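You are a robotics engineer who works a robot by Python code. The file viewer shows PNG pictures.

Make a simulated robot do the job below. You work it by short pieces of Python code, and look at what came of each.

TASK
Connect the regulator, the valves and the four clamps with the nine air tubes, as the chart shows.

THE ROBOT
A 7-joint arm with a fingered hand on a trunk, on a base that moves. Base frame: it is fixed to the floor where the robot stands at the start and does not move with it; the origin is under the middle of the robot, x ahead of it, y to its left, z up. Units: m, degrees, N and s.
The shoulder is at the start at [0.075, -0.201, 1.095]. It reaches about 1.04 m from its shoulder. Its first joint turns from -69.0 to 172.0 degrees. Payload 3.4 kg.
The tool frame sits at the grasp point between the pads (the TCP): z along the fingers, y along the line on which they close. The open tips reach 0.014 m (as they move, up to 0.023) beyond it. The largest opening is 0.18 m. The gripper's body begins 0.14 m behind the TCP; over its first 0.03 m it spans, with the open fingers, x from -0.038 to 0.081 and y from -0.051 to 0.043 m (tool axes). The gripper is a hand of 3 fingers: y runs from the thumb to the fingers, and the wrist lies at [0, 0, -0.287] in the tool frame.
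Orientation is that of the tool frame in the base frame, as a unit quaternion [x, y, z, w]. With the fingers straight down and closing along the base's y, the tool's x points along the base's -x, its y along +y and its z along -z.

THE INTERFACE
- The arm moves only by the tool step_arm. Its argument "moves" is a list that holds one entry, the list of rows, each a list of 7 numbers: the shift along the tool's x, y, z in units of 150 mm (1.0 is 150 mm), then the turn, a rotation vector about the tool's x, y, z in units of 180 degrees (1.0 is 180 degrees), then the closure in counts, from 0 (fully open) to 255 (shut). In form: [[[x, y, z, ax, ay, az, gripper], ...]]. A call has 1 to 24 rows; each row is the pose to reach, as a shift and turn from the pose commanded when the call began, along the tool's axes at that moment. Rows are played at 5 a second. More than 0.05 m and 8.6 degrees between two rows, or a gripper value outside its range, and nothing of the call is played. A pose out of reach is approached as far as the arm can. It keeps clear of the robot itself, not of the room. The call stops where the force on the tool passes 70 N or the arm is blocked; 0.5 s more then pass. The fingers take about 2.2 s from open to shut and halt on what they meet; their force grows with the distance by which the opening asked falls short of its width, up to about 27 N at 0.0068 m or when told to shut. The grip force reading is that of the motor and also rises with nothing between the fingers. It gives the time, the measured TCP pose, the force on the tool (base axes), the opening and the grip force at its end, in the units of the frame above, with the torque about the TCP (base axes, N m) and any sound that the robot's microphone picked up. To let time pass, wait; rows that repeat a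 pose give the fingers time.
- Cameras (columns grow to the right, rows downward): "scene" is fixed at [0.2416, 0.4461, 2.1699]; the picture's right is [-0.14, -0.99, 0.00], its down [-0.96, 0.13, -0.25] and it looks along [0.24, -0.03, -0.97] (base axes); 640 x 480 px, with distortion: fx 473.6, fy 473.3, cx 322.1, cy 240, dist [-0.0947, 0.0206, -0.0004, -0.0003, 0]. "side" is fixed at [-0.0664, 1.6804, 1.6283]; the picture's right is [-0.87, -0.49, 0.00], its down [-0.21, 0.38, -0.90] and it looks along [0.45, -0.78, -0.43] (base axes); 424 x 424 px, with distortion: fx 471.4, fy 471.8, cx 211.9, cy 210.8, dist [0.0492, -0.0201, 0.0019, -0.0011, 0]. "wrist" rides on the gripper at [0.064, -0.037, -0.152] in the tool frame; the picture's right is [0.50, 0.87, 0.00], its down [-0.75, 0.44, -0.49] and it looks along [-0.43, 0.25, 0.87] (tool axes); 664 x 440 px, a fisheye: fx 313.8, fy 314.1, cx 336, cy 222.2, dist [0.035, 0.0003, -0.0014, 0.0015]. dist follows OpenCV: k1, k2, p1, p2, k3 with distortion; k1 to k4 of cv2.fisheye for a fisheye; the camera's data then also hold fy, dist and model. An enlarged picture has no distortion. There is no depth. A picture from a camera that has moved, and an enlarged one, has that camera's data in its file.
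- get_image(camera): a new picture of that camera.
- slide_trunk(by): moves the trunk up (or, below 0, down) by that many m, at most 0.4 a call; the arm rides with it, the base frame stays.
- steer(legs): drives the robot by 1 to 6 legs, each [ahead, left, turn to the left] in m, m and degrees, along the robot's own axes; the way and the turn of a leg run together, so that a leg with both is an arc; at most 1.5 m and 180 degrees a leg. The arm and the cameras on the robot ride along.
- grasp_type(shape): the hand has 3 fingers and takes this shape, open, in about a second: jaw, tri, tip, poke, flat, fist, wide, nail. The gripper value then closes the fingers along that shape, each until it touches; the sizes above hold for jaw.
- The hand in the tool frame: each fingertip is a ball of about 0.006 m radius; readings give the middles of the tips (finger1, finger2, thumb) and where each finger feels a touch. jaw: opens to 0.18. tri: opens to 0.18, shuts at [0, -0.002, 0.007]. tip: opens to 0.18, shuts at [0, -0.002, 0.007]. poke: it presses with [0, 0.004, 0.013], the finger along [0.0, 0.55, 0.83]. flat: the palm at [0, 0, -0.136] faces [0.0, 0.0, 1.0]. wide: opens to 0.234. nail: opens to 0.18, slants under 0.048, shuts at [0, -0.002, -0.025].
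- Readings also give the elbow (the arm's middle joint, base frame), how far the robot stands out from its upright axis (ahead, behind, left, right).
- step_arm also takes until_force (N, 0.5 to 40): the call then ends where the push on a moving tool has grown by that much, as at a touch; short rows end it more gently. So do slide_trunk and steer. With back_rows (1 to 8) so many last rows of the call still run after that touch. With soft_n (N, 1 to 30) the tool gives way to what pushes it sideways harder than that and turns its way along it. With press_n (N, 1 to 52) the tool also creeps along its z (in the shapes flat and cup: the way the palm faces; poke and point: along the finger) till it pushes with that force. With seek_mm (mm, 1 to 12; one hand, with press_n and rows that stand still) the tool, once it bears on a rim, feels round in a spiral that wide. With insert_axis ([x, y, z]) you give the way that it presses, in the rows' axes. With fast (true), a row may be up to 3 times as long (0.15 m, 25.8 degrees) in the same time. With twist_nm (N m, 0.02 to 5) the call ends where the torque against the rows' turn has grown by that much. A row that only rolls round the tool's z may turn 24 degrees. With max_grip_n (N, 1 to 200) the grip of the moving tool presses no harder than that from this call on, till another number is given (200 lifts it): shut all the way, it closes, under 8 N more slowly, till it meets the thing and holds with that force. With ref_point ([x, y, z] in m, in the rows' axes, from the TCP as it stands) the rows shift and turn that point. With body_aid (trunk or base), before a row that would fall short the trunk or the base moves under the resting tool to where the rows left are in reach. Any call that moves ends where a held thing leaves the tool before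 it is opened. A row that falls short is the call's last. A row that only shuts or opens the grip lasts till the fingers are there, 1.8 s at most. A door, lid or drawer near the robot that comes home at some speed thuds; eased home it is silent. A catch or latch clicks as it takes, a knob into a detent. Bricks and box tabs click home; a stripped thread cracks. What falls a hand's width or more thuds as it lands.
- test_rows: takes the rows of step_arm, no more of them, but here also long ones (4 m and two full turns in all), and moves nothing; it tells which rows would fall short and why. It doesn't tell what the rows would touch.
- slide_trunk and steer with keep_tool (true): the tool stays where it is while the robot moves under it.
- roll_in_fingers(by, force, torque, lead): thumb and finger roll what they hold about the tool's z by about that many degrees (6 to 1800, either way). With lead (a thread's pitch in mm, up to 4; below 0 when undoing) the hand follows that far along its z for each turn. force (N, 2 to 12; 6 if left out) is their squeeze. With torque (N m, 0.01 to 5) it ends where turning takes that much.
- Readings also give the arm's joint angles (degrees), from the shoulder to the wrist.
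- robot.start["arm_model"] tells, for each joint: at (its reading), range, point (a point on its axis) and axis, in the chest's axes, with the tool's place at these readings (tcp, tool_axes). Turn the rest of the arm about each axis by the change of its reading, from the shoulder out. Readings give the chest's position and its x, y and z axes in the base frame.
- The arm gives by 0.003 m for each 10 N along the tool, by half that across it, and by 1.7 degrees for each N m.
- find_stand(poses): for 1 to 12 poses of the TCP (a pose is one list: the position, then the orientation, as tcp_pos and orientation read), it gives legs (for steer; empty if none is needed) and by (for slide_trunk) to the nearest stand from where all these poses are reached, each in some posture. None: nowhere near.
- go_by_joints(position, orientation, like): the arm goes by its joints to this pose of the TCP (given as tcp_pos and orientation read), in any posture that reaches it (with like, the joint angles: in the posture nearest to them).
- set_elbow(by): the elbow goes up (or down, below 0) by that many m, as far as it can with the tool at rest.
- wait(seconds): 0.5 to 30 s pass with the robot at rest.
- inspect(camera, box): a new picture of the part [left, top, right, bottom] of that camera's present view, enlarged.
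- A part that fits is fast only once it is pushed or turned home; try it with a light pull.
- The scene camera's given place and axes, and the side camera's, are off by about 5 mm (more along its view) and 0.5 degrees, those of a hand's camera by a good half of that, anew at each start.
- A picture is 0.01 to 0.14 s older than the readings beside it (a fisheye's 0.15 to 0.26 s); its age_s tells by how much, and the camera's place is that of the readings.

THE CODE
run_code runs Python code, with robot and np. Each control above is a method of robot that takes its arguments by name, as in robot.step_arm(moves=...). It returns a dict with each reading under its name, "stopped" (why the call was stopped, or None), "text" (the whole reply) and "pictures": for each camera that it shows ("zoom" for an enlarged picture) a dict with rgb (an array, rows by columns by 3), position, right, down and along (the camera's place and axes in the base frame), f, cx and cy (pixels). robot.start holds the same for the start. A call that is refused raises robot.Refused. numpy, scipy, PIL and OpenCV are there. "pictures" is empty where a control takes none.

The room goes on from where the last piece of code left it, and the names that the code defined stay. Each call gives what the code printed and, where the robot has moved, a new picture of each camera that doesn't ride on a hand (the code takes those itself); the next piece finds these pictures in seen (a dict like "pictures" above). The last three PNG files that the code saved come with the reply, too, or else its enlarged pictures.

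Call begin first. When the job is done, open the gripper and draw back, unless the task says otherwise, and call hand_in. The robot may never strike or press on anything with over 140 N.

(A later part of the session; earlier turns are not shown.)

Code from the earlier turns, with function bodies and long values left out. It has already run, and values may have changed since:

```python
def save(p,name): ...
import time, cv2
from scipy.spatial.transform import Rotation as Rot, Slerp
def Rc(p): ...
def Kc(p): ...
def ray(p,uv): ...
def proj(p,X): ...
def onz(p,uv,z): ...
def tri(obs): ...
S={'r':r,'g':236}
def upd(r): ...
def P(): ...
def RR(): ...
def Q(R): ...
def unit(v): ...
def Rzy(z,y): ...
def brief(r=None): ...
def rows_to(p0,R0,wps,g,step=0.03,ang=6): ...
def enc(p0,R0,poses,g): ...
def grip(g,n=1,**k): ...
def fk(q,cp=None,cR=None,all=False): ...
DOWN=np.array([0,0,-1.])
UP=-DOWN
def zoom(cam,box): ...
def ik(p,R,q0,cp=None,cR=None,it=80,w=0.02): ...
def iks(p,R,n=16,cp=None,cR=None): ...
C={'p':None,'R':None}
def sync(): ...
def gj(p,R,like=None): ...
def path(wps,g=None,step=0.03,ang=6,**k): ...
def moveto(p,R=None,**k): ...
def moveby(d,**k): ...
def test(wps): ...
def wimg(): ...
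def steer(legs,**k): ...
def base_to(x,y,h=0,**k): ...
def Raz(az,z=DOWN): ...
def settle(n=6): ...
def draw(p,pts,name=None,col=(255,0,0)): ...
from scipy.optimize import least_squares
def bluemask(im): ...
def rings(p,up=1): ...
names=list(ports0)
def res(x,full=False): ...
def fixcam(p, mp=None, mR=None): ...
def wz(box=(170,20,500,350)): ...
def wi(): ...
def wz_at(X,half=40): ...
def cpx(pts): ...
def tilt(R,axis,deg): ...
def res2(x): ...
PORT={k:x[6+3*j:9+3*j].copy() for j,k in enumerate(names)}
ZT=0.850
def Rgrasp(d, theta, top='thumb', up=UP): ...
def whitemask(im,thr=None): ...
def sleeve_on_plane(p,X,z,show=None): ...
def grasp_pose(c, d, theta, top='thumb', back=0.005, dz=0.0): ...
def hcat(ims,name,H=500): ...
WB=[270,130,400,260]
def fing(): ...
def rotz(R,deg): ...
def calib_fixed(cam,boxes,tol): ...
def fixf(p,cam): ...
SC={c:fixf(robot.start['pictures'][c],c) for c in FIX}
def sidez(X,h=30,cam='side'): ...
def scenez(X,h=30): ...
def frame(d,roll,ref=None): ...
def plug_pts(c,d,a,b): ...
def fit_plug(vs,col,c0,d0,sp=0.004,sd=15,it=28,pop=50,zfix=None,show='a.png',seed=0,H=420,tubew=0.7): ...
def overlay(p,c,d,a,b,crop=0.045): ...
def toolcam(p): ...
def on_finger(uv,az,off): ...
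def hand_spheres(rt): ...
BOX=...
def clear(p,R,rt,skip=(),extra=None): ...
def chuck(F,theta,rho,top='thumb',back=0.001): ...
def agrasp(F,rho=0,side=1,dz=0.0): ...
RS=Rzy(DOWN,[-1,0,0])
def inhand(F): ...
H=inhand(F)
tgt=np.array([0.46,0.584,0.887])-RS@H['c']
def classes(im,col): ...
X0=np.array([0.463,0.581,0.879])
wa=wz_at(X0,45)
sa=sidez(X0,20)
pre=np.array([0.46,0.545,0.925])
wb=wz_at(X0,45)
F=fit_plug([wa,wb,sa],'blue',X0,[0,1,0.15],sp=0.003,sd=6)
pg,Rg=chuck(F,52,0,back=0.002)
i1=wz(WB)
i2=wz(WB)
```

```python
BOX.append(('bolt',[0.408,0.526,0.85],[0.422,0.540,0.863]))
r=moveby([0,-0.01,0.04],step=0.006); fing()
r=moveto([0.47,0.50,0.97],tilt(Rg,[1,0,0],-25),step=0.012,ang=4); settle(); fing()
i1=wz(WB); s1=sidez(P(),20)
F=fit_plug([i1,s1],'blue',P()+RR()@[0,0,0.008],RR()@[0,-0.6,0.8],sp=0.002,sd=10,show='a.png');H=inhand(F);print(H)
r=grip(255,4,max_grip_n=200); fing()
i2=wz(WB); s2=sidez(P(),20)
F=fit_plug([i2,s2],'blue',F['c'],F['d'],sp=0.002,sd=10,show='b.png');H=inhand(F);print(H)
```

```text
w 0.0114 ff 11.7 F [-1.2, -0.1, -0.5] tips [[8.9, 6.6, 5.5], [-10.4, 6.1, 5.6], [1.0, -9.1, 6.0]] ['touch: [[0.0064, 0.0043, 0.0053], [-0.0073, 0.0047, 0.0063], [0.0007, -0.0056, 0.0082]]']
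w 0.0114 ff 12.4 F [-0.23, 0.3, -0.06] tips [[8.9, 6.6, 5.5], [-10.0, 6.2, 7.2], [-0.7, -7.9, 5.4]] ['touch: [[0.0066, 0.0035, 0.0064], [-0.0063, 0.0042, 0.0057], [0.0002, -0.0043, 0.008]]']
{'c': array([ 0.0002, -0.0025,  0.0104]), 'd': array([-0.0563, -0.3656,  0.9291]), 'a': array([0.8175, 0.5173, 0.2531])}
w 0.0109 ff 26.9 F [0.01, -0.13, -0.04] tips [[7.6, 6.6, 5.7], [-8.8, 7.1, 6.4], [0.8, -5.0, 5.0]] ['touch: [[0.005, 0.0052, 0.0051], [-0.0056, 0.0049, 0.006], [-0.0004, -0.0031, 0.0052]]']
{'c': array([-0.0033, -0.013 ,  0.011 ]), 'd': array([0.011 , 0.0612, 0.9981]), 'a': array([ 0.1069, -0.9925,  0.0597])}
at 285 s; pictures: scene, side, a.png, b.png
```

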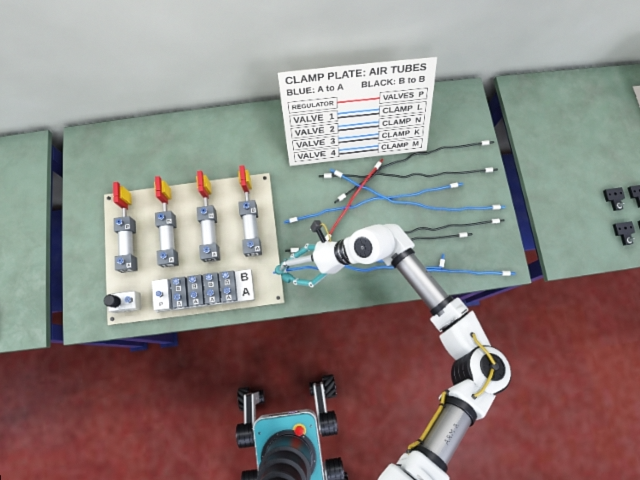

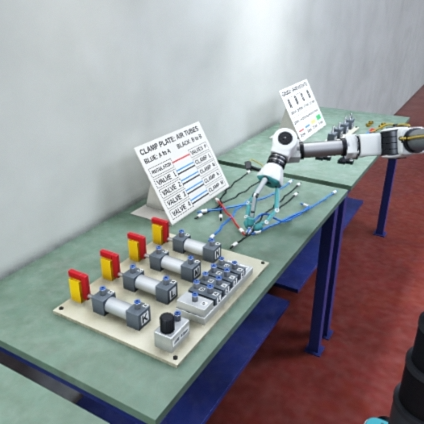

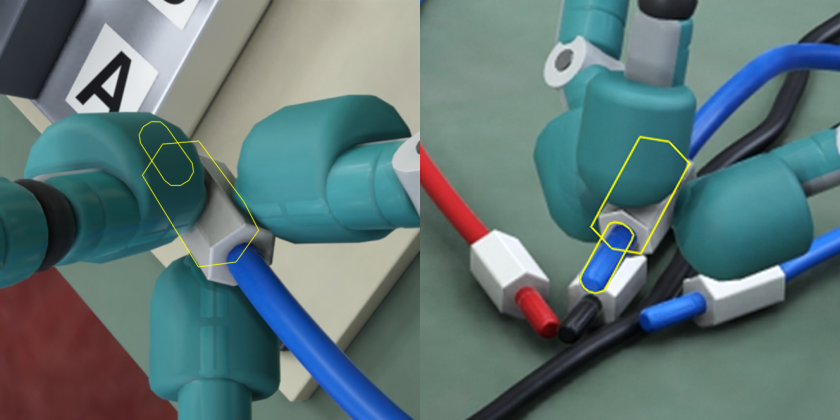

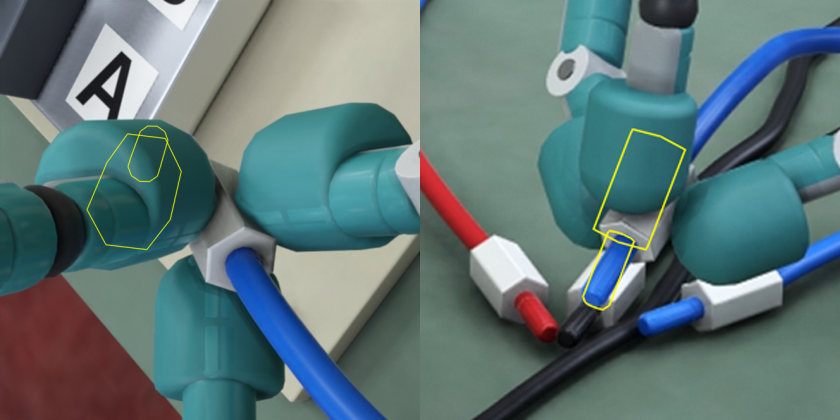

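```python
r=base_to(-0.03,0.85,keep_tool=True); settle(10); sync(); brief(); print(r['robot x, y, heading'])
dt=unit([0,-0.5,0.866])
def Rins(dt,ell):
    # tool orientation that points the in-hand axis dt straight down, palm leaning toward azimuth ell
    a=np.array([0,-1.,0]); a=unit(a-dt*(a@dt)); A=np.c_[dt,a,np.cross(dt,a)]
    l=np.array([np.cos(np.radians(ell)),np.sin(np.radians(ell)),0]); B=np.c_[DOWN,l,np.cross(DOWN,l)]
    return B@A.T
Ri=Rins(dt,90); print(Ri)
pm=np.array([0.46,0.56,0.99])
print(test([(pm,Ri),(pm,Rins(dt,130)),(pm,Rins(dt,180)),(pm,Ri),(PORT['1A']+[0,0,0.03],Ri)]))
print(ik(pm,Ri,S['r']['joint angles']),ik(pm,Rins(dt,180),S['r']['joint angles']))
```

```text
t 291.3 pos [0.4706, 0.4977, 0.9702] q [0.92, -0.007, 0.011, -0.392] F [0.3, -0.4, 0.5] [-0.31, -0.1, -0.12] w 0.0109 ff 27.2 J [48.3, 72.5, -61.0, 74.5, -51.3, 78.7, -100.6] stop None
    ['touch: [[0.0053, 0.0047, 0.0048], [-0.0056, 0.0053, 0.0057], [-0.0006, -0.0034, 0.0065]]']
[-0.029, 0.8436, -0.3]
[[ 1.    -0.    -0.   ]
 [-0.    -0.866 -0.5  ]
 [ 0.     0.5   -0.866]]
every row is in reach
fingertips at the last pose, as now bent (base frame): [[0.455, 0.786, 0.954], [0.439, 0.786, 0.954], [0.447, 0.799, 0.947]]
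(array([ 103.5973,   39.9513, -114.8341,   99.2581,  -99.1976,   97.8702,  -32.8405]), np.float64(2.675235914117988e-16), np.float64(17.129812908695143), array([0.2979, 0.4092, 1.3585])) (array([  69.6974,   75.6995,  -72.9054,  126.4888, -119.924 ,   71.7618, -126.5772]), np.float64(3.511578485863864e-16), np.float64(17.51116368649275), array([0.1084, 0.2702, 1.2647]))
at 291 s; pictures: scene, side
```

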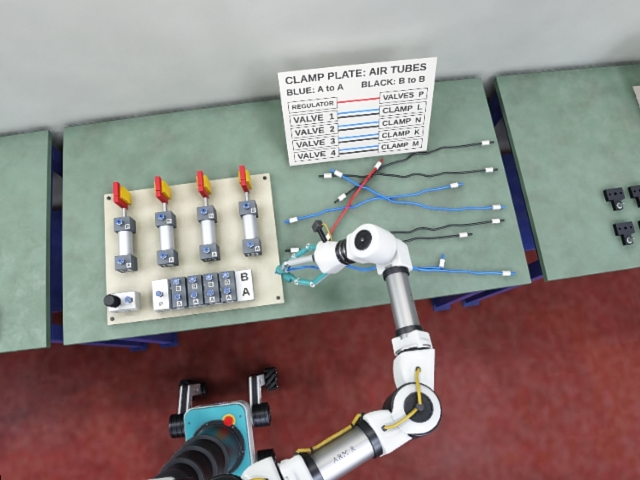

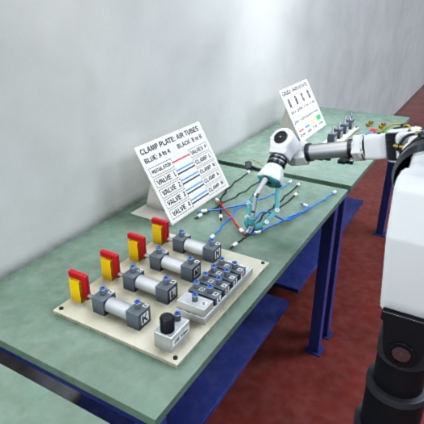

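```python
def to_tool(p,mp=None,mR=None):
    mp=P() if mp is None else mp; mR=RR() if mR is None else mR
    q=dict(p); q['position']=mR.T@(np.array(p['position'])-mp); R=mR.T@Rc(p); q['right'],q['down'],q['along']=R[:,0],R[:,1],R[:,2]; return q
WMIN=[95]
def classes(im,col):
    f=cv2.GaussianBlur(im.astype('float32'),(0,0),0.8); r,g,b=f[...,0],f[...,1],f[...,2]; mx=f.max(2); mn=f.min(2)
    W=(mn>WMIN[0])&(mx-mn<0.085*mx+(4 if WMIN[0]<90 else 0))
    if col=='blue': T=(b-r>50)&(b-g>25)&(b>70)&(g-r>12)
    elif col=='red': T=(r>80)&(r-g>0.6*r)&(r-b>0.55*r)
    else: T=(mx<70)&(mx-mn<11)&(g-r<7)
    W&=~T
    O=(g-r>0.3*mx)&(b-r>0.3*mx)&(np.abs(g-b)<0.2*mx)&~T
    return W,T,O
def tipw(): return P()+RR()@[0,-0.008,0.02]
hv=[to_tool(wz(WB)),to_tool(sidez(tipw(),20)),to_tool(scenez(tipw(),22))]
r=moveto([0.42,0.6,1.0],Ri,step=0.012,ang=4); settle(); fing()
hv+=[to_tool(sidez(tipw(),20))]
r=moveto([0.38,0.66,1.0],Rins(dt,160),step=0.012,ang=5); settle(); fing()
hv+=[to_tool(sidez(tipw(),20)),to_tool(wz(WB))]
WMIN[0]=60
H=fit_plug(hv,'blue',[0,0.002,0.006],dt,sp=0.002,sd=8,H=300);print(H)
```

```text
w 0.0115 ff 26.7 F [0.35, 0.0, 0.02] tips [[8.0, 5.6, 4.5], [-8.2, 5.5, 4.9], [-0.3, -7.6, 6.0]] ['touch: [[0.0053, 0.0035, 0.0054], [-0.0047, 0.0042, 0.0055], [-0.0002, -0.0055, 0.0055]]']
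w 0.0129 ff 26.8 F [-0.28, -0.07, 0.01] tips [[7.9, 6.5, 5.0], [-8.6, 5.6, 5.8], [-0.2, -7.1, 4.4]] ['touch: [[0.0048, 0.0044, 0.0051], [-0.0054, 0.0037, 0.0051], [-0.0005, -0.0055, 0.0057]]']
{'c': array([-0.0007,  0.0018,  0.0088]), 'd': array([ 0.0196, -0.1049,  0.9943]), 'a': array([ 0.9996,  0.0204, -0.0176]), 'b': array([-0.0185,  0.9943,  0.1052]), 's': np.float64(611.4286294790701)}
at 301 s; pictures: scene, side, a.png
```

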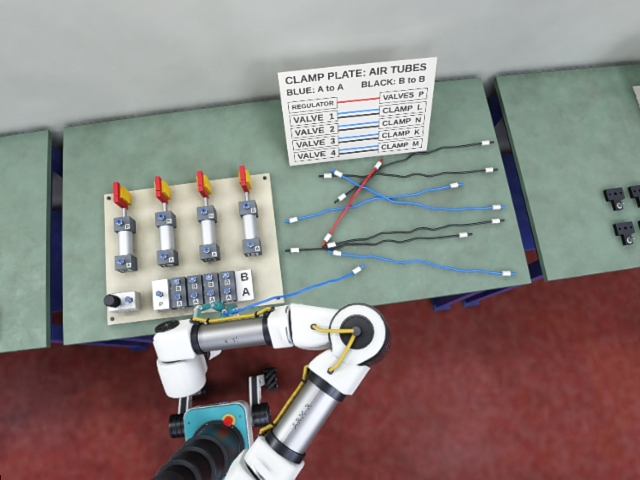

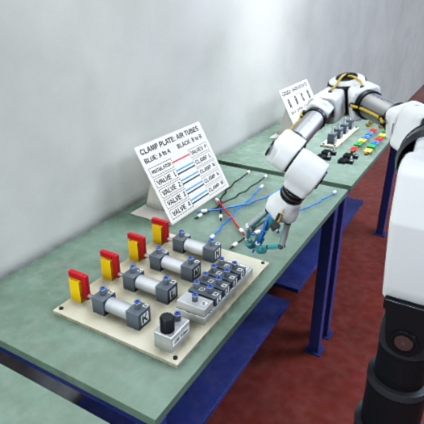

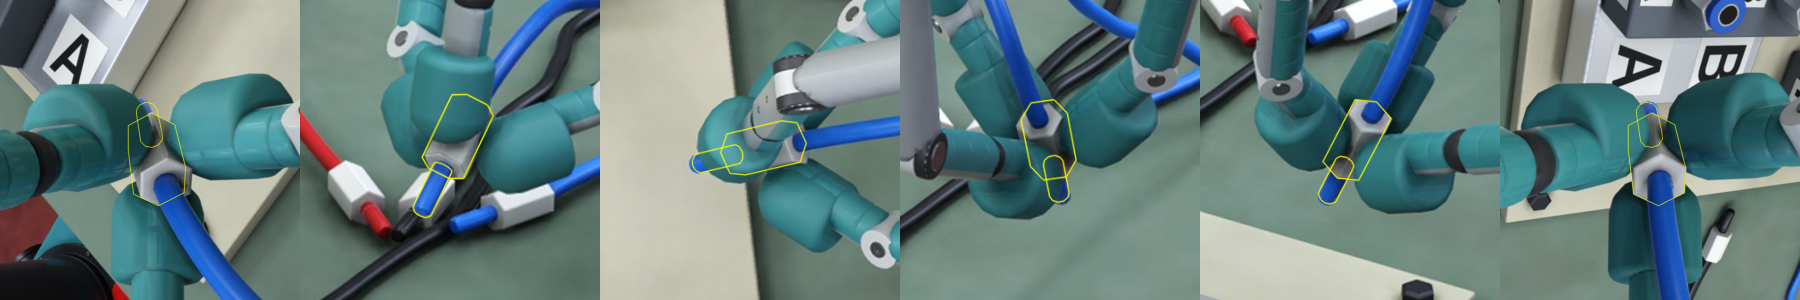

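```python
Ri=Raz(-90)
r=moveto([0.40,0.68,1.0],Ri,step=0.012,ang=5); settle(); fing()
w=wi(); v1=[to_tool(wz(WB)),to_tool(sidez(tipw(),18))]
big=sidez(P()+[0,-0.05,0.03],75)
r=moveto([0.40,0.68,1.0],Raz(-30),step=0.012,ang=6); settle(); fing()
v1+=[to_tool(wz(WB)),to_tool(sidez(tipw(),18))]
H=fit_plug(v1,'blue',[0,0.001,0.008],[0,0,1],sp=0.0015,sd=5,H=400);print(H)
hcat([w,big],'b.png',520)
```

```text
w 0.013 ff 27.3 F [0.42, -0.1, -0.36] tips [[7.9, 6.5, 5.0], [-8.6, 5.6, 5.8], [-0.2, -7.1, 4.4]] ['touch: [[0.0051, 0.0052, 0.0051], [-0.0061, 0.0046, 0.0048], [0.0002, -0.0038, 0.0044]]']
w 0.0129 ff 27.1 F [-0.29, -0.05, 0.13] tips [[6.7, 5.9, 5.4], [-9.0, 6.4, 5.9], [-0.2, -7.1, 4.4]] ['touch: [[0.0053, 0.0049, 0.0052], [-0.0059, 0.0056, 0.005], [0.0002, -0.0042, 0.0054]]']
{'c': array([-0.0008,  0.0018,  0.0077]), 'd': array([ 0.0393, -0.1224,  0.9917]), 'a': array([ 0.9289, -0.3612, -0.0814]), 'b': array([0.3681, 0.9244, 0.0995]), 's': np.float64(435.9343734741211)}
at 309 s; pictures: scene, side, a.png, b.png
```

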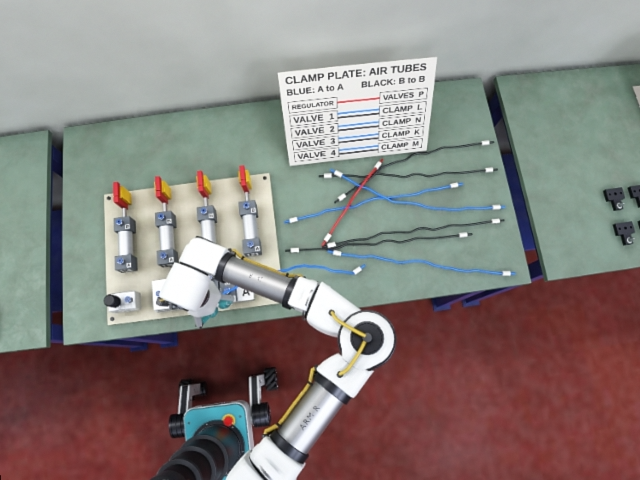

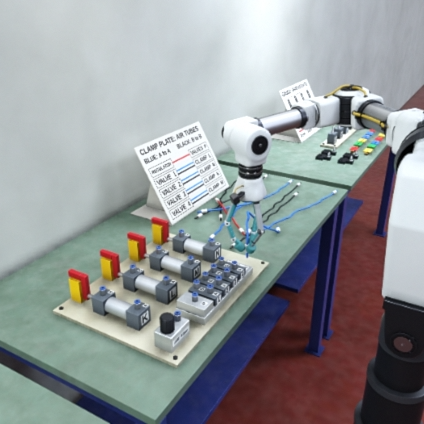

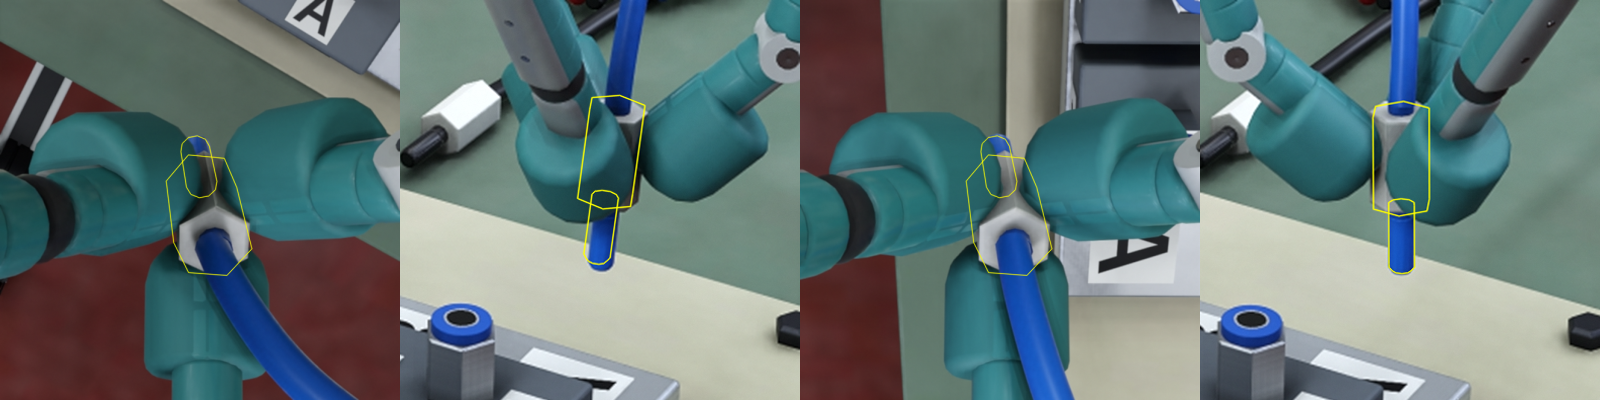

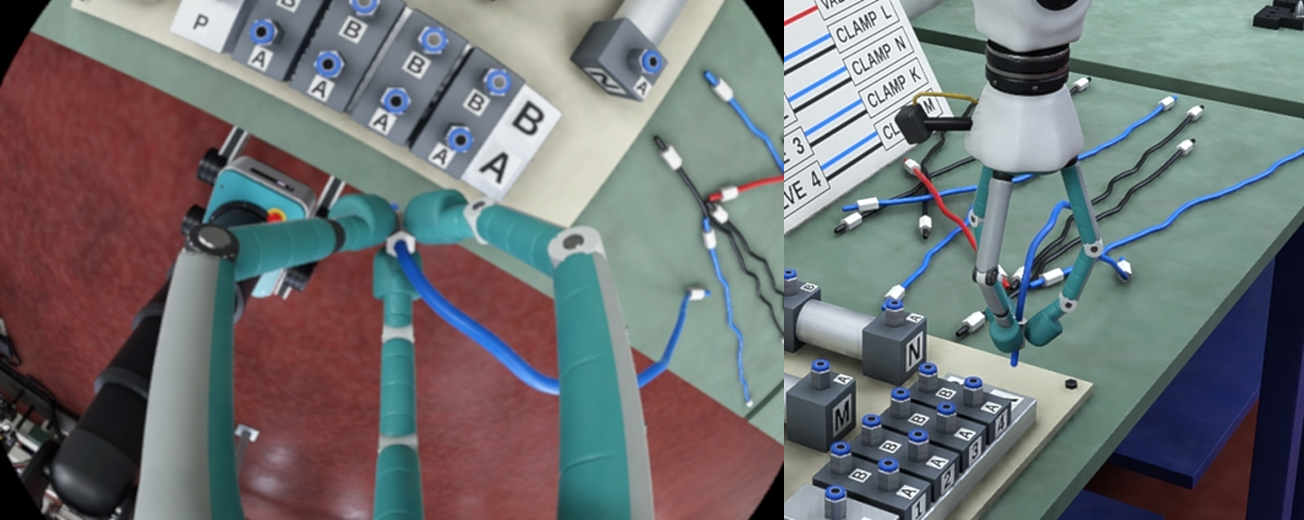

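```python
def Rplug(dt,az,dw=DOWN):
    a=np.array([0,1.,0]); a=unit(a-dt*(a@dt)); A=np.c_[dt,a,np.cross(dt,a)]
    l=np.array([np.cos(np.radians(az)),np.sin(np.radians(az)),0]); dw=unit(dw); l=unit(l-dw*(l@dw)); B=np.c_[dw,l,np.cross(dw,l)]
    return B@A.T
def tip_t(H): return H['c']+0.027*H['d']
def localize(p):
    # refine a wrist picture's camera on the fittings' collars
    d=rings(p); ob=[]
    for k in names:
        c=(PORT[k]-p['position'])@Rc(p)
        if c[2]<0.03 or not len(d): continue
        u=proj(p,PORT[k]); dd=np.linalg.norm(d[:,:2]-u,axis=1)
        if dd.min()<0.004*p['f']/c[2]: ob.append((PORT[k],d[dd.argmin(),:2]))
    if len(ob)<2: return None,len(ob)
    X=np.array([o[0] for o in ob]);U=np.array([o[1] for o in ob]);o0=np.array(p['position']);R0=Rc(p);tp=p['tp']
    def f(x):
        dR=Rot.from_rotvec(x[3:]).as_matrix(); c=(X-(tp+x[:3]+dR@(o0-tp)))@(dR@R0)
        return np.r_[((c[:,:2]/c[:,2:]*p['f']+[p['cx'],p['cy']]-U)/0.4).ravel(),x[:3]/0.001,x[3:]/0.003]
    s=least_squares(f,np.zeros(6),loss='soft_l1',x_scale=0.001).x
    return (tp+s[:3],Rot.from_rotvec(s[3:]).as_matrix()@p['tR']),len(ob)
port='1A'
Ri=Rplug(H['d'],-90); ph=PORT[port]+[0,0,0.006]-Ri@tip_t(H)
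print(clear(ph-[0,0,0.019],Ri,0.016,skip=('f'+port,)))
r=moveto(ph+[0,0,0.035],Ri,step=0.012,ang=5); r=moveto(ph,Ri,step=0.008); settle(); fing()
wl=wz([150,0,520,370]); L,n=localize(wl); print(n,(L[0]-ph)*1000,(P()-ph)*1000)
a=wz(WB); b=sidez(PORT[port]+[0,0,0.012],16)
hcat([draw(a,{'p':PORT[port],'t':P()+RR()@tip_t(H)}),draw(b,{'p':PORT[port],'u':PORT[port]+[0,0,0.006]})],'a.png',600)
```

```text
(0.0132, 'fP', 31)
w 0.0128 ff 26.8 F [-0.13, 0.37, -0.67] tips [[8.2, 5.9, 4.8], [-8.3, 5.8, 5.8], [-0.2, -7.1, 4.4]] ['touch: [[0.0049, 0.0049, 0.0047], [-0.0061, 0.0046, 0.0059], [0.0, -0.0043, 0.0052]]']
5 [0.479  0.4561 0.4613] [0.6503 1.3811 0.888 ]
at 315 s; pictures: scene, side, a.png
```

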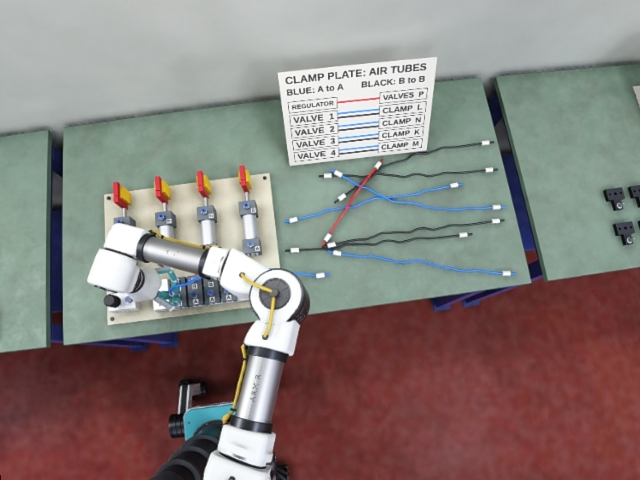

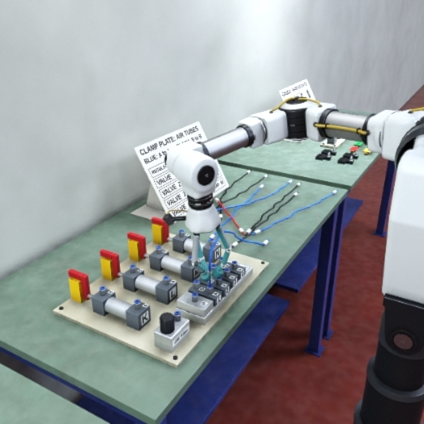

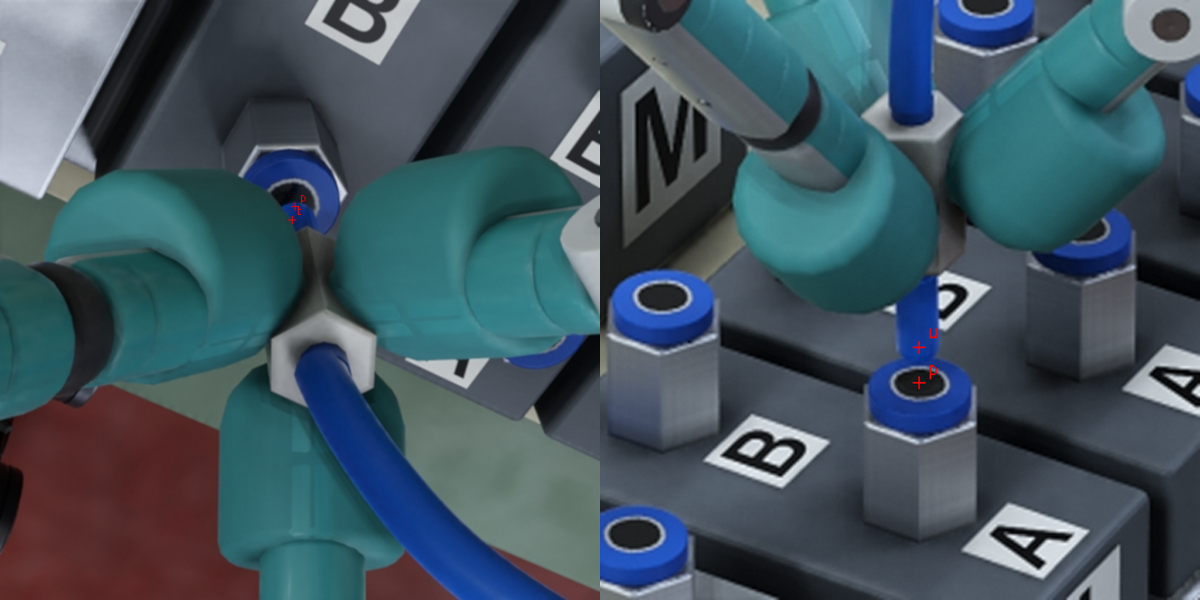

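```python
def depth(port): return (PORT[port][2]-(P()+RR()@tip_t(H))[2])*1000
def snd():
    return [l for l in S['r']['text'].split('\n') if 'sound' in l or 'click' in l or 'thud' in l]
z0=C['p'][2]
for dz in [5,8,10,12,14,16,18,20,22]:
    r=moveto([*C['p'][:2],z0-dz/1000],step=0.001); s1=snd()
    r=grip(255,3); f=r['mean force']
    print(dz-6,'depth',round(depth(port),1),'F',f,s1+snd(),np.array(r['fingertips'])[:,2]*1000)
    if f[2]>12 or s1 or snd(): break
a=wz(WB); b=sidez(PORT[port]+[0,0,0.012],16)
hcat([a,b],'a.png',450)
```

```text
-1 depth 0.3 F [-0.21, -0.17, 0.16] [] [4.8 5.8 4.4]
2 depth 1.5 F [-0.29, 0.69, 0.6] [] [5.4 5.9 4.4]
4 depth 3.2 F [-0.38, 0.51, 2.79] [] [4.5 5.9 4.4]
6 depth 4.9 F [-0.27, 0.57, 2.88] [] [4.8 5.9 4.4]
8 depth 6.4 F [-0.59, 0.19, 4.13] [] [4.8 5.9 4.4]
10 depth 7.5 F [-0.38, 0.17, 6.59] [] [5.2 5.9 4.4]
12 depth 8.7 F [-0.35, 0.89, 8.44] [] [5.2 5.9 4.4]
14 depth 11.0 F [-0.61, 0.47, 9.42] [] [5.1 5.9 4.4]
16 depth 11.9 F [-0.47, 1.09, 7.84] [] [5.1 5.9 4.4]
at 329 s; pictures: scene, side, a.png
```

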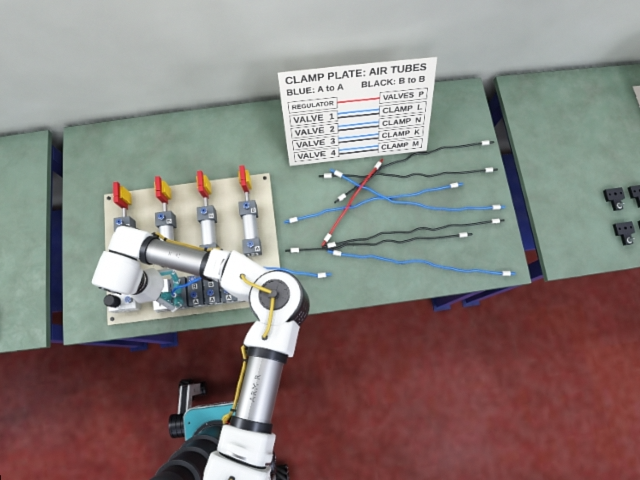

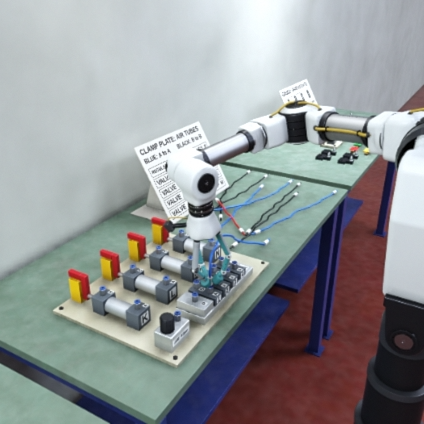

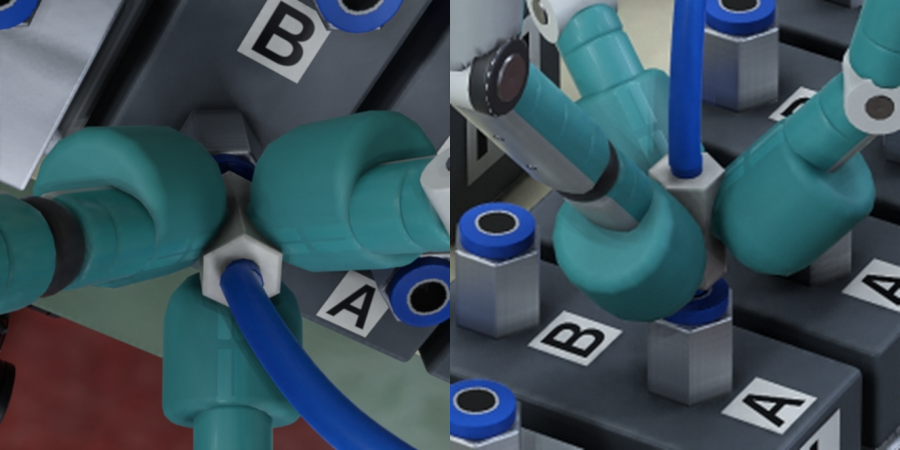

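```python
for dz in [23.5,25,26.5,28,29.5]:
    r=moveto([*C['p'][:2],z0-dz/1000],step=0.001); s1=snd()
    r=grip(255,3); f=r['mean force']
    print(dz-6,'depth',round(depth(port),1),'F',f,s1+snd(),np.array(r['fingertips'])[:,2]*1000)
    if f[2]>17: break
a=wz(WB); b=sidez(PORT[port]+[0,0,0.012],16)
for dz in [22,19,17,15.5]:
    r=moveto([*C['p'][:2],z0-dz/1000],step=0.001); s1=snd()
    r=grip(255,3); f=r['mean force']
    print(dz-6,'depth',round(depth(port),1),'F',f,s1+snd(),np.array(r['fingertips'])[:,2]*1000)
    if f[2]<-5: break
a2=wz(WB); b2=sidez(PORT[port]+[0,0,0.012],16)
hcat([a,b,a2,b2],'a.png',400)
```

```text
17.5 depth 14.4 F [0.0, 1.07, 7.59] [] [5.1 5.9 4.4]
19 depth 15.3 F [-0.19, 0.87, 9.58] [] [5.1 5.6 4.4]
20.5 depth 15.7 F [-0.52, 0.02, 13.12] [] [5.1 5.6 4.4]
22 depth 15.7 F [-0.45, 0.14, 14.54] [] [5.1 5.6 4.4]
23.5 depth 15.9 F [-0.48, -0.3, 17.18] [] [5.1 5.7 4.4]
16 depth 15.1 F [-0.51, 1.0, 4.98] [] [5.1 5.7 4.4]
13 depth 13.2 F [-1.32, 0.24, -2.31] [] [5.6 5.7 4.4]
11 depth 13.1 F [-1.29, 0.44, -5.12] [] [5.6 5.7 4.4]
at 341 s; pictures: scene, side, a.png
```

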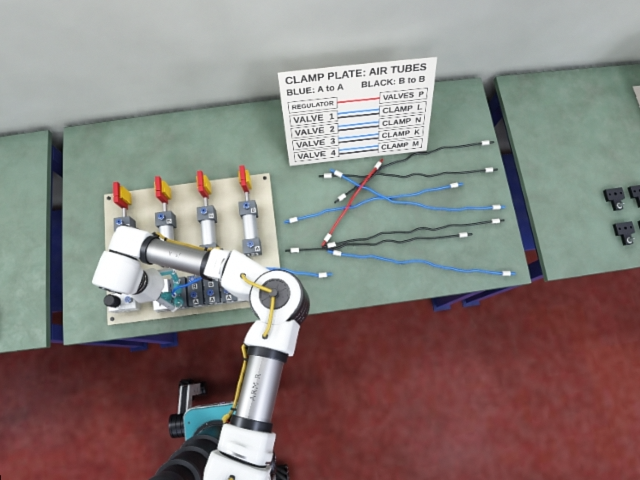

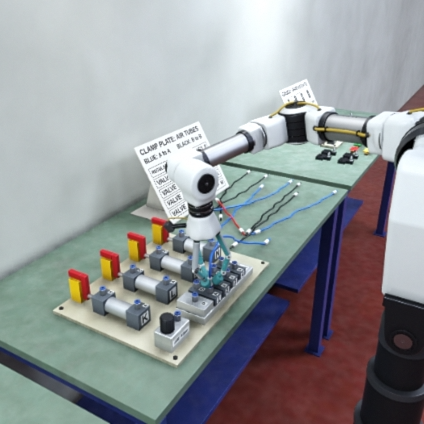

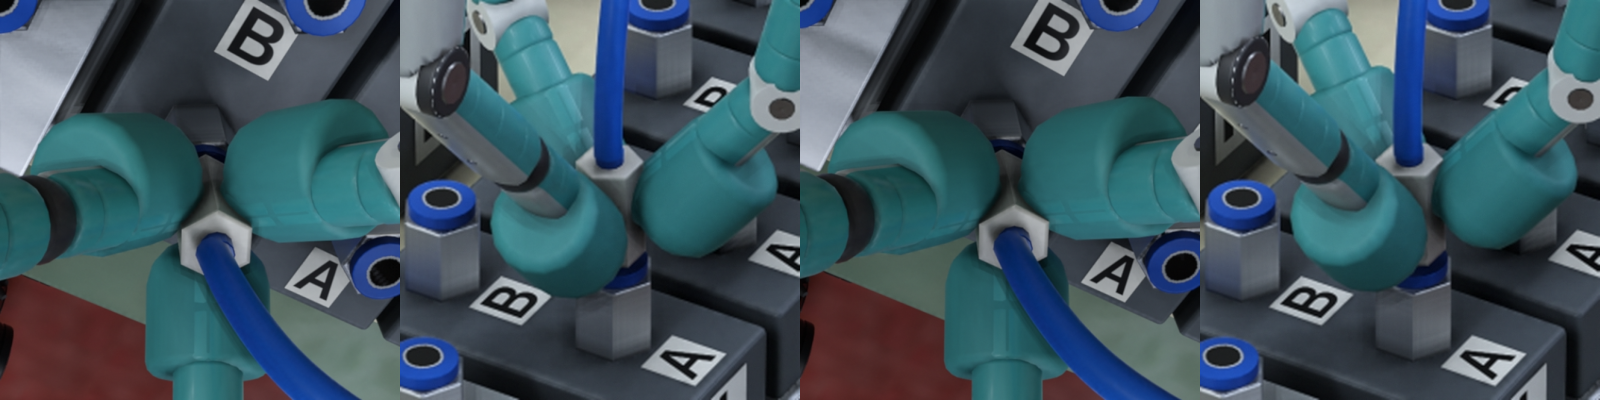

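```python
for dz in [15.5,14,12.8]:
    r=moveto([*C['p'][:2],z0-dz/1000],step=0.001); s1=snd()
    r=grip(255,3); f=r['mean force']
    print(dz-6,'depth',round(depth(port),1),'F',f,s1+snd(),np.array(r['fingertips'])[:,2]*1000)
b1=sidez(PORT[port]+[0,0,0.012],16)
r=moveto([*C['p'][:2],z0-0.027],step=0.001); r=grip(255,3); print(r['mean force'],depth(port))
r=moveto([*C['p'][:2],z0-0.021],step=0.002); r=grip(255,2); print(r['mean force'],depth(port))
r=grip(215,2); fing()
b2=sidez(PORT[port]+[0,0,0.012],16)
hcat([b1,b2,wi()],'a.png',440)
```

```text
9.5 depth 12.6 F [-1.61, 0.13, -8.69] [] [5.6 5.7 4.4]
8 depth 11.3 F [-1.64, 0.37, -8.49] [] [5.6 5.7 4.4]
6.800000000000001 depth 10.2 F [-1.58, 0.62, -7.97] [] [5.1 6.1 4.4]
[-1.63, -0.58, 13.93] 15.220610505297106
[-1.21, 0.81, 2.36] 14.020610505297126
w 0.0296 ff 0.1 F [-0.26, 0.14, 1.25] tips [[17.5, 9.4, 6.6], [-17.4, 10.3, 6.9], [-0.3, -20.4, 7.9]] []
at 352 s; pictures: scene, side, a.png
```

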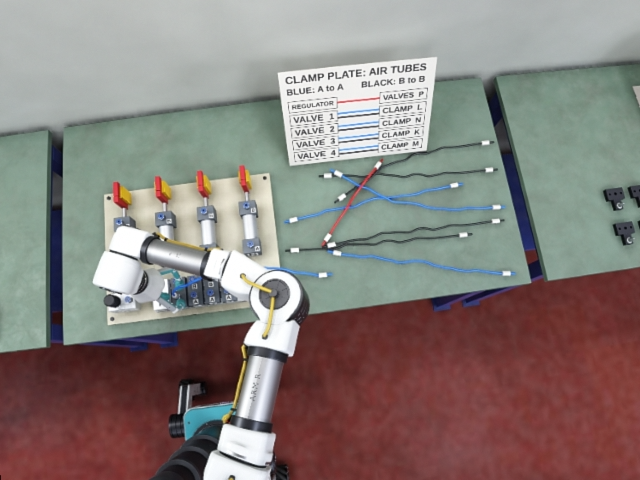

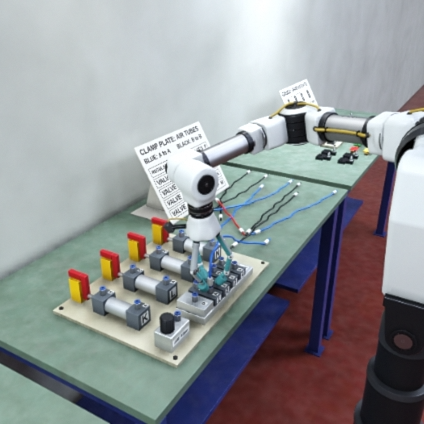

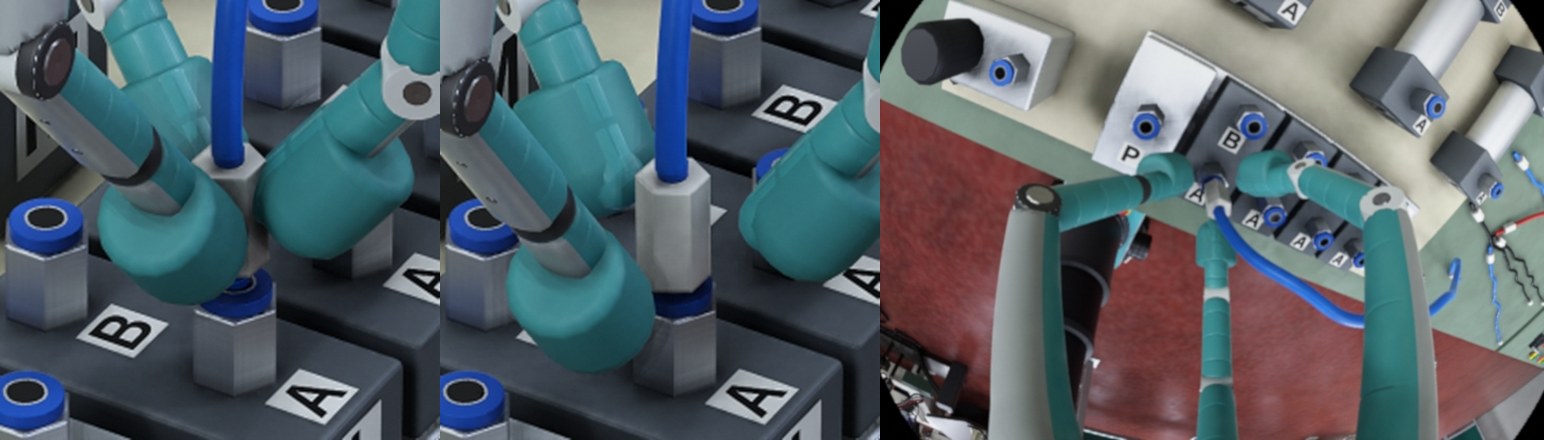

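```python
r=moveby([0,0,0.02],step=0.008)
r=moveby([0,0.0,0.03],g=170,step=0.01)
r=moveby([0,0.02,0.10],g=120,step=0.015); settle(); fing()
WMIN[0]=80
X0=PORT[port]+[0,0,0.013]
a=wz_at(X0,25); b=sidez(X0,12)
F=fit_plug([b],'blue',X0,DOWN,sp=0.001,sd=2,show=None); print(F['c']-PORT[port],F['d'])
im=draw(b,{str(h):PORT[port]+[0,0,h/1000] for h in (0,22,24,26)})
hcat([a,im,wi()],'a.png',500)
save(sidez([0.45,0.6,0.93],75),'b.png')
```

```text
w 0.0955 ff 0.1 F [0.38, 0.37, -0.1] tips [[45.1, 26.9, 7.5], [-45.9, 27.1, 7.3], [-0.1, -54.3, 8.1]] []
[-0.0016  0.0031  0.0152] [ 0.0236 -0.0831 -0.9963]
at 357 s; pictures: scene, side, a.png, b.png
```

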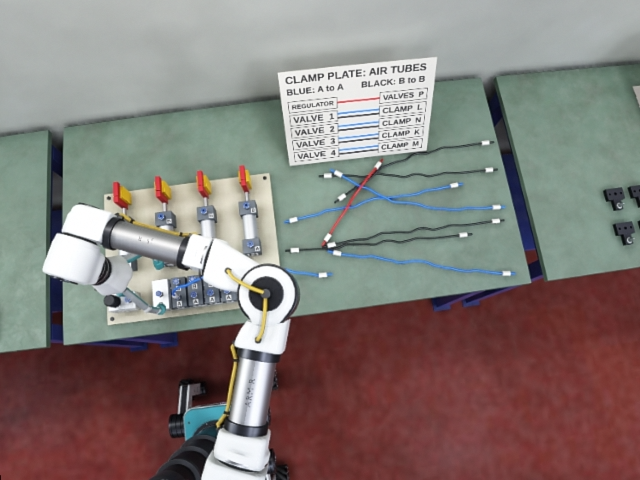

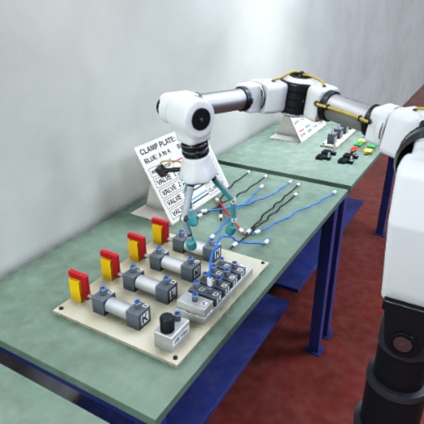

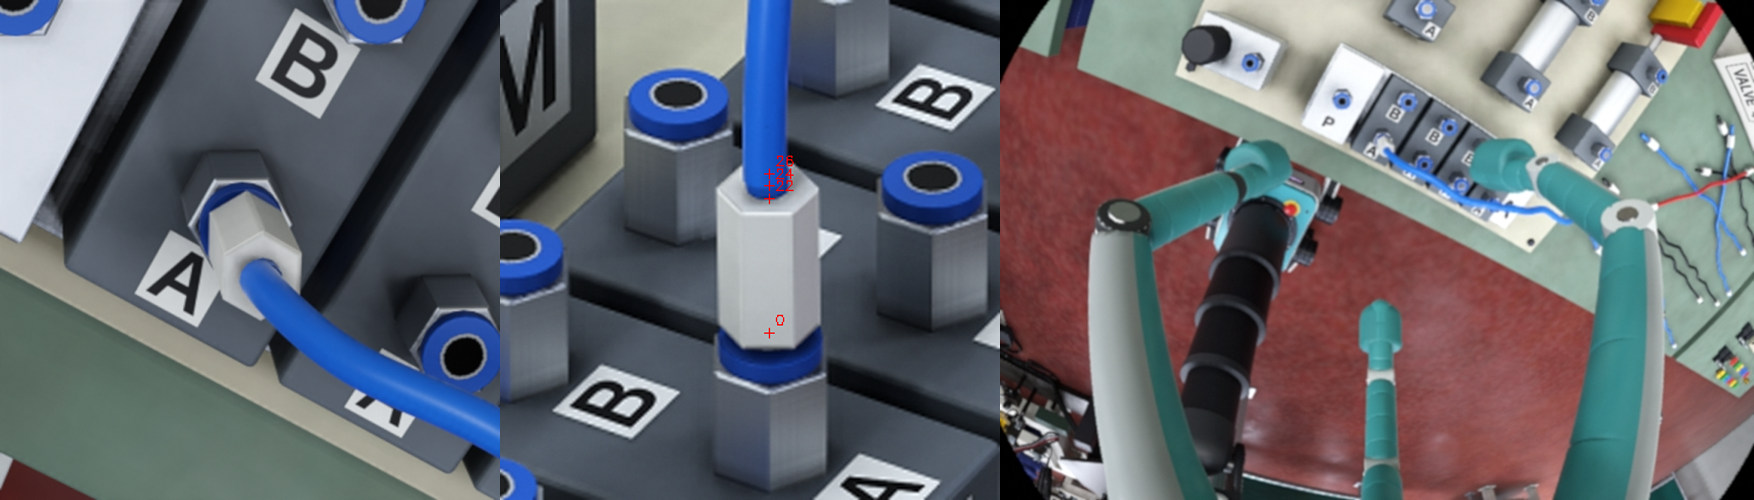

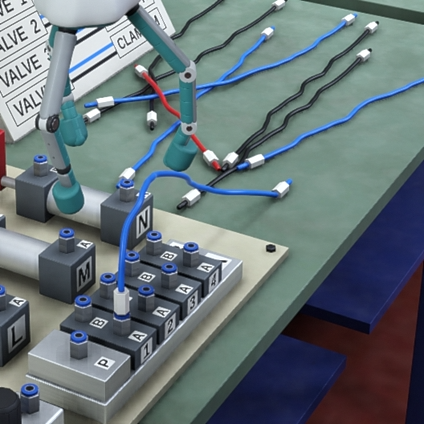

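```python
r=moveto([0.47,0.62,1.12],Raz(-90),step=0.02,g=100)
r=moveto([0.49,0.42,0.97],Raz(-150),step=0.02); settle(); brief()
WMIN[0]=95
X0=onz(SC['scene'],(323,275),0.857);print(X0)
F=fit_plug([wz_at(X0,55),sidez(X0,22)],'blue',X0,[0,-1,0],sp=0.004,sd=12);print(F)
```

```text
t 363.8 pos [0.4892, 0.4186, 0.9698] q [0.866, -0.499, -0.002, -0.001] F [0.0, 0.2, 0.3] [-0.43, -0.02, 0.52] w 0.1102 ff 0.2 J [82.0, 68.3, -90.4, 84.1, -92.5, 81.7, -14.4] stop None
[0.4613 0.3974 0.857 ]
{'c': array([0.4619, 0.3983, 0.8582]), 'd': array([-0.0447, -0.9953, -0.0855]), 'a': array([ 0.9497, -0.0158, -0.3127]), 'b': array([ 0.3098, -0.0952,  0.946 ]), 's': np.float64(540.858651701477)}
at 364 s; pictures: scene, side, a.png
```

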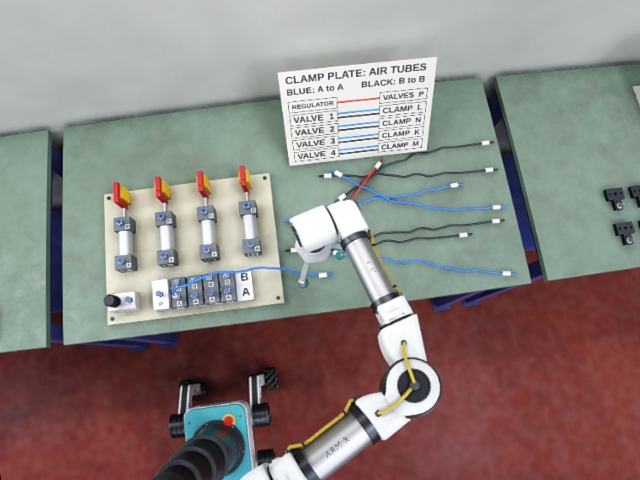

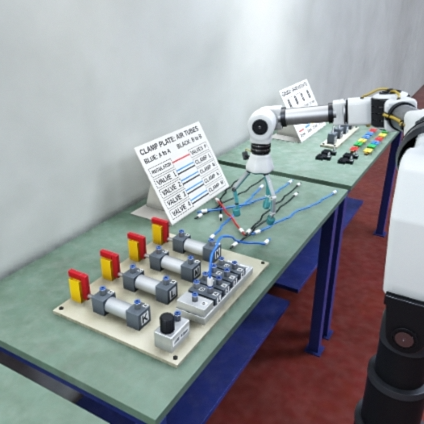

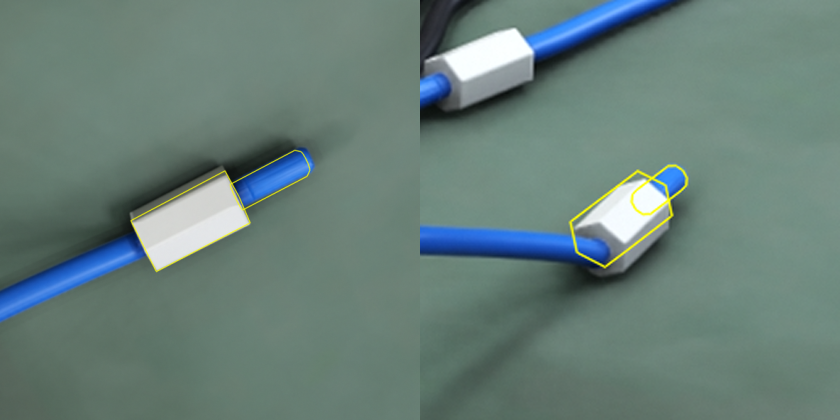

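```python
def classes(im,col):
    f=cv2.GaussianBlur(im.astype('float32'),(0,0),0.8); r,g,b=f[...,0],f[...,1],f[...,2]; mx=f.max(2); mn=f.min(2)
    W=(mn>WMIN[0])&(mx-mn<0.085*mx+4)
    if col=='blue': T=(b-r>50)&(b-g>25)&(b>70)&(g-r>12)
    elif col=='red': T=(r>80)&(r-g>0.6*r)&(r-b>0.55*r)
    else: T=(mx<70)&(mx-mn<11)&(g-r<7)
    W&=~T
    O=(g-r>0.3*mx)&(b-r>0.3*mx)&(np.abs(g-b)<0.2*mx)&~T
    return W,T,O
WMIN[0]=70
F=fit_plug([wz_at(X0,55),sidez(X0,22)],'blue',F['c'],F['d'],sp=0.002,sd=5,zfix=ZT+0.0062,show='b.png',H=300,tubew=0.2);print(F)
def pick_flat(F,side,zs=ZT,g0=200):
    d=unit([*F['d'][:2],0]); R=Rzy(DOWN,side*np.cross(UP,d)); pa=F['c']+0.003*R[:,1]; pa[2]=zs+0.014
    moveto(pa+[0,0,0.05],R,g=g0,step=0.02); moveto(pa+[0,0,0.012],R,step=0.012); settle()
    r=robot_quiet(lambda: moveto(pa+[0,0,-0.004],R,step=0.002,until_force=2.5))
    z=P()[2]
    grip(255,3,max_grip_n=10); print('touch z',z); fing()
    r=moveby([0,0,0.025],step=0.005); fing()
    return r
import io,contextlib
def robot_quiet(f):
    with contextlib.redirect_stdout(io.StringIO()): return f()
for side in (1,-1):
    R=Rzy(DOWN,side*np.cross(UP,unit([*F['d'][:2],0]))); print(side,ik(F['c'],R,S['r']['joint angles'])[:3], ik([0.2,0.6,0.88],rotz(R,-55),S['r']['joint angles'])[:3])
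r=pick_flat(F,-1)
save(wz(WB),'a.png')
```

```text
{'c': array([0.4616, 0.3982, 0.8562]), 'd': array([-0.0288, -0.9996,  0.    ]), 'a': array([ 0.9993, -0.0288, -0.0231]), 'b': array([ 0.0231, -0.0007,  0.9997]), 's': np.float64(688.9461086120809)}
1 (array([  64.0669,   68.3164,  -83.4131,   80.534 ,  -97.0978,   70.9508, -165.7296]), np.float64(7.771952875685206e-16), np.float64(6.270381430220539)) (array([  45.1753,   75.4165,  -75.84  ,  137.9102, -119.7946,   78.9312,  -59.5142]), np.float64(4.495706746647997e-16), np.float64(6.0898050561171715))
-1 (array([ 59.8257,  68.0667, -77.4719,  80.5566, -98.9226,  72.6546,  14.0256]), np.float64(1.2910467269387017e-16), np.float64(42.345369435490795)) (array([  38.1389,   75.0999,  -68.1851,  137.9294, -120.155 ,   80.462 ,  119.3122]), np.float64(2.4657620250284295e-16), np.float64(6.070624052305249))
touch z 0.8656
w 0.015 ff 5.5 F [-0.02, -0.12, 0.29] tips [[9.4, 8.0, 6.8], [-13.6, 8.3, 7.3], [-0.2, -12.3, 7.4]] ['touch: [[0.0081, 0.0035, 0.0081], [-0.009, 0.0062, 0.0082], [-0.0007, -0.0088, 0.009]]']
w 0.0104 ff 7.0 F [1.6, -0.4, 0.5] tips [[7.5, 7.0, 5.5], [-9.1, 8.7, 7.3], [0.0, -10.6, 6.7]] ['touch: [[0.0073, 0.0025, 0.0115], [-0.0076, 0.0066, 0.0075], [0.0001, -0.007, 0.009]]']
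at 373 s; pictures: scene, side, b.png, a.png
```

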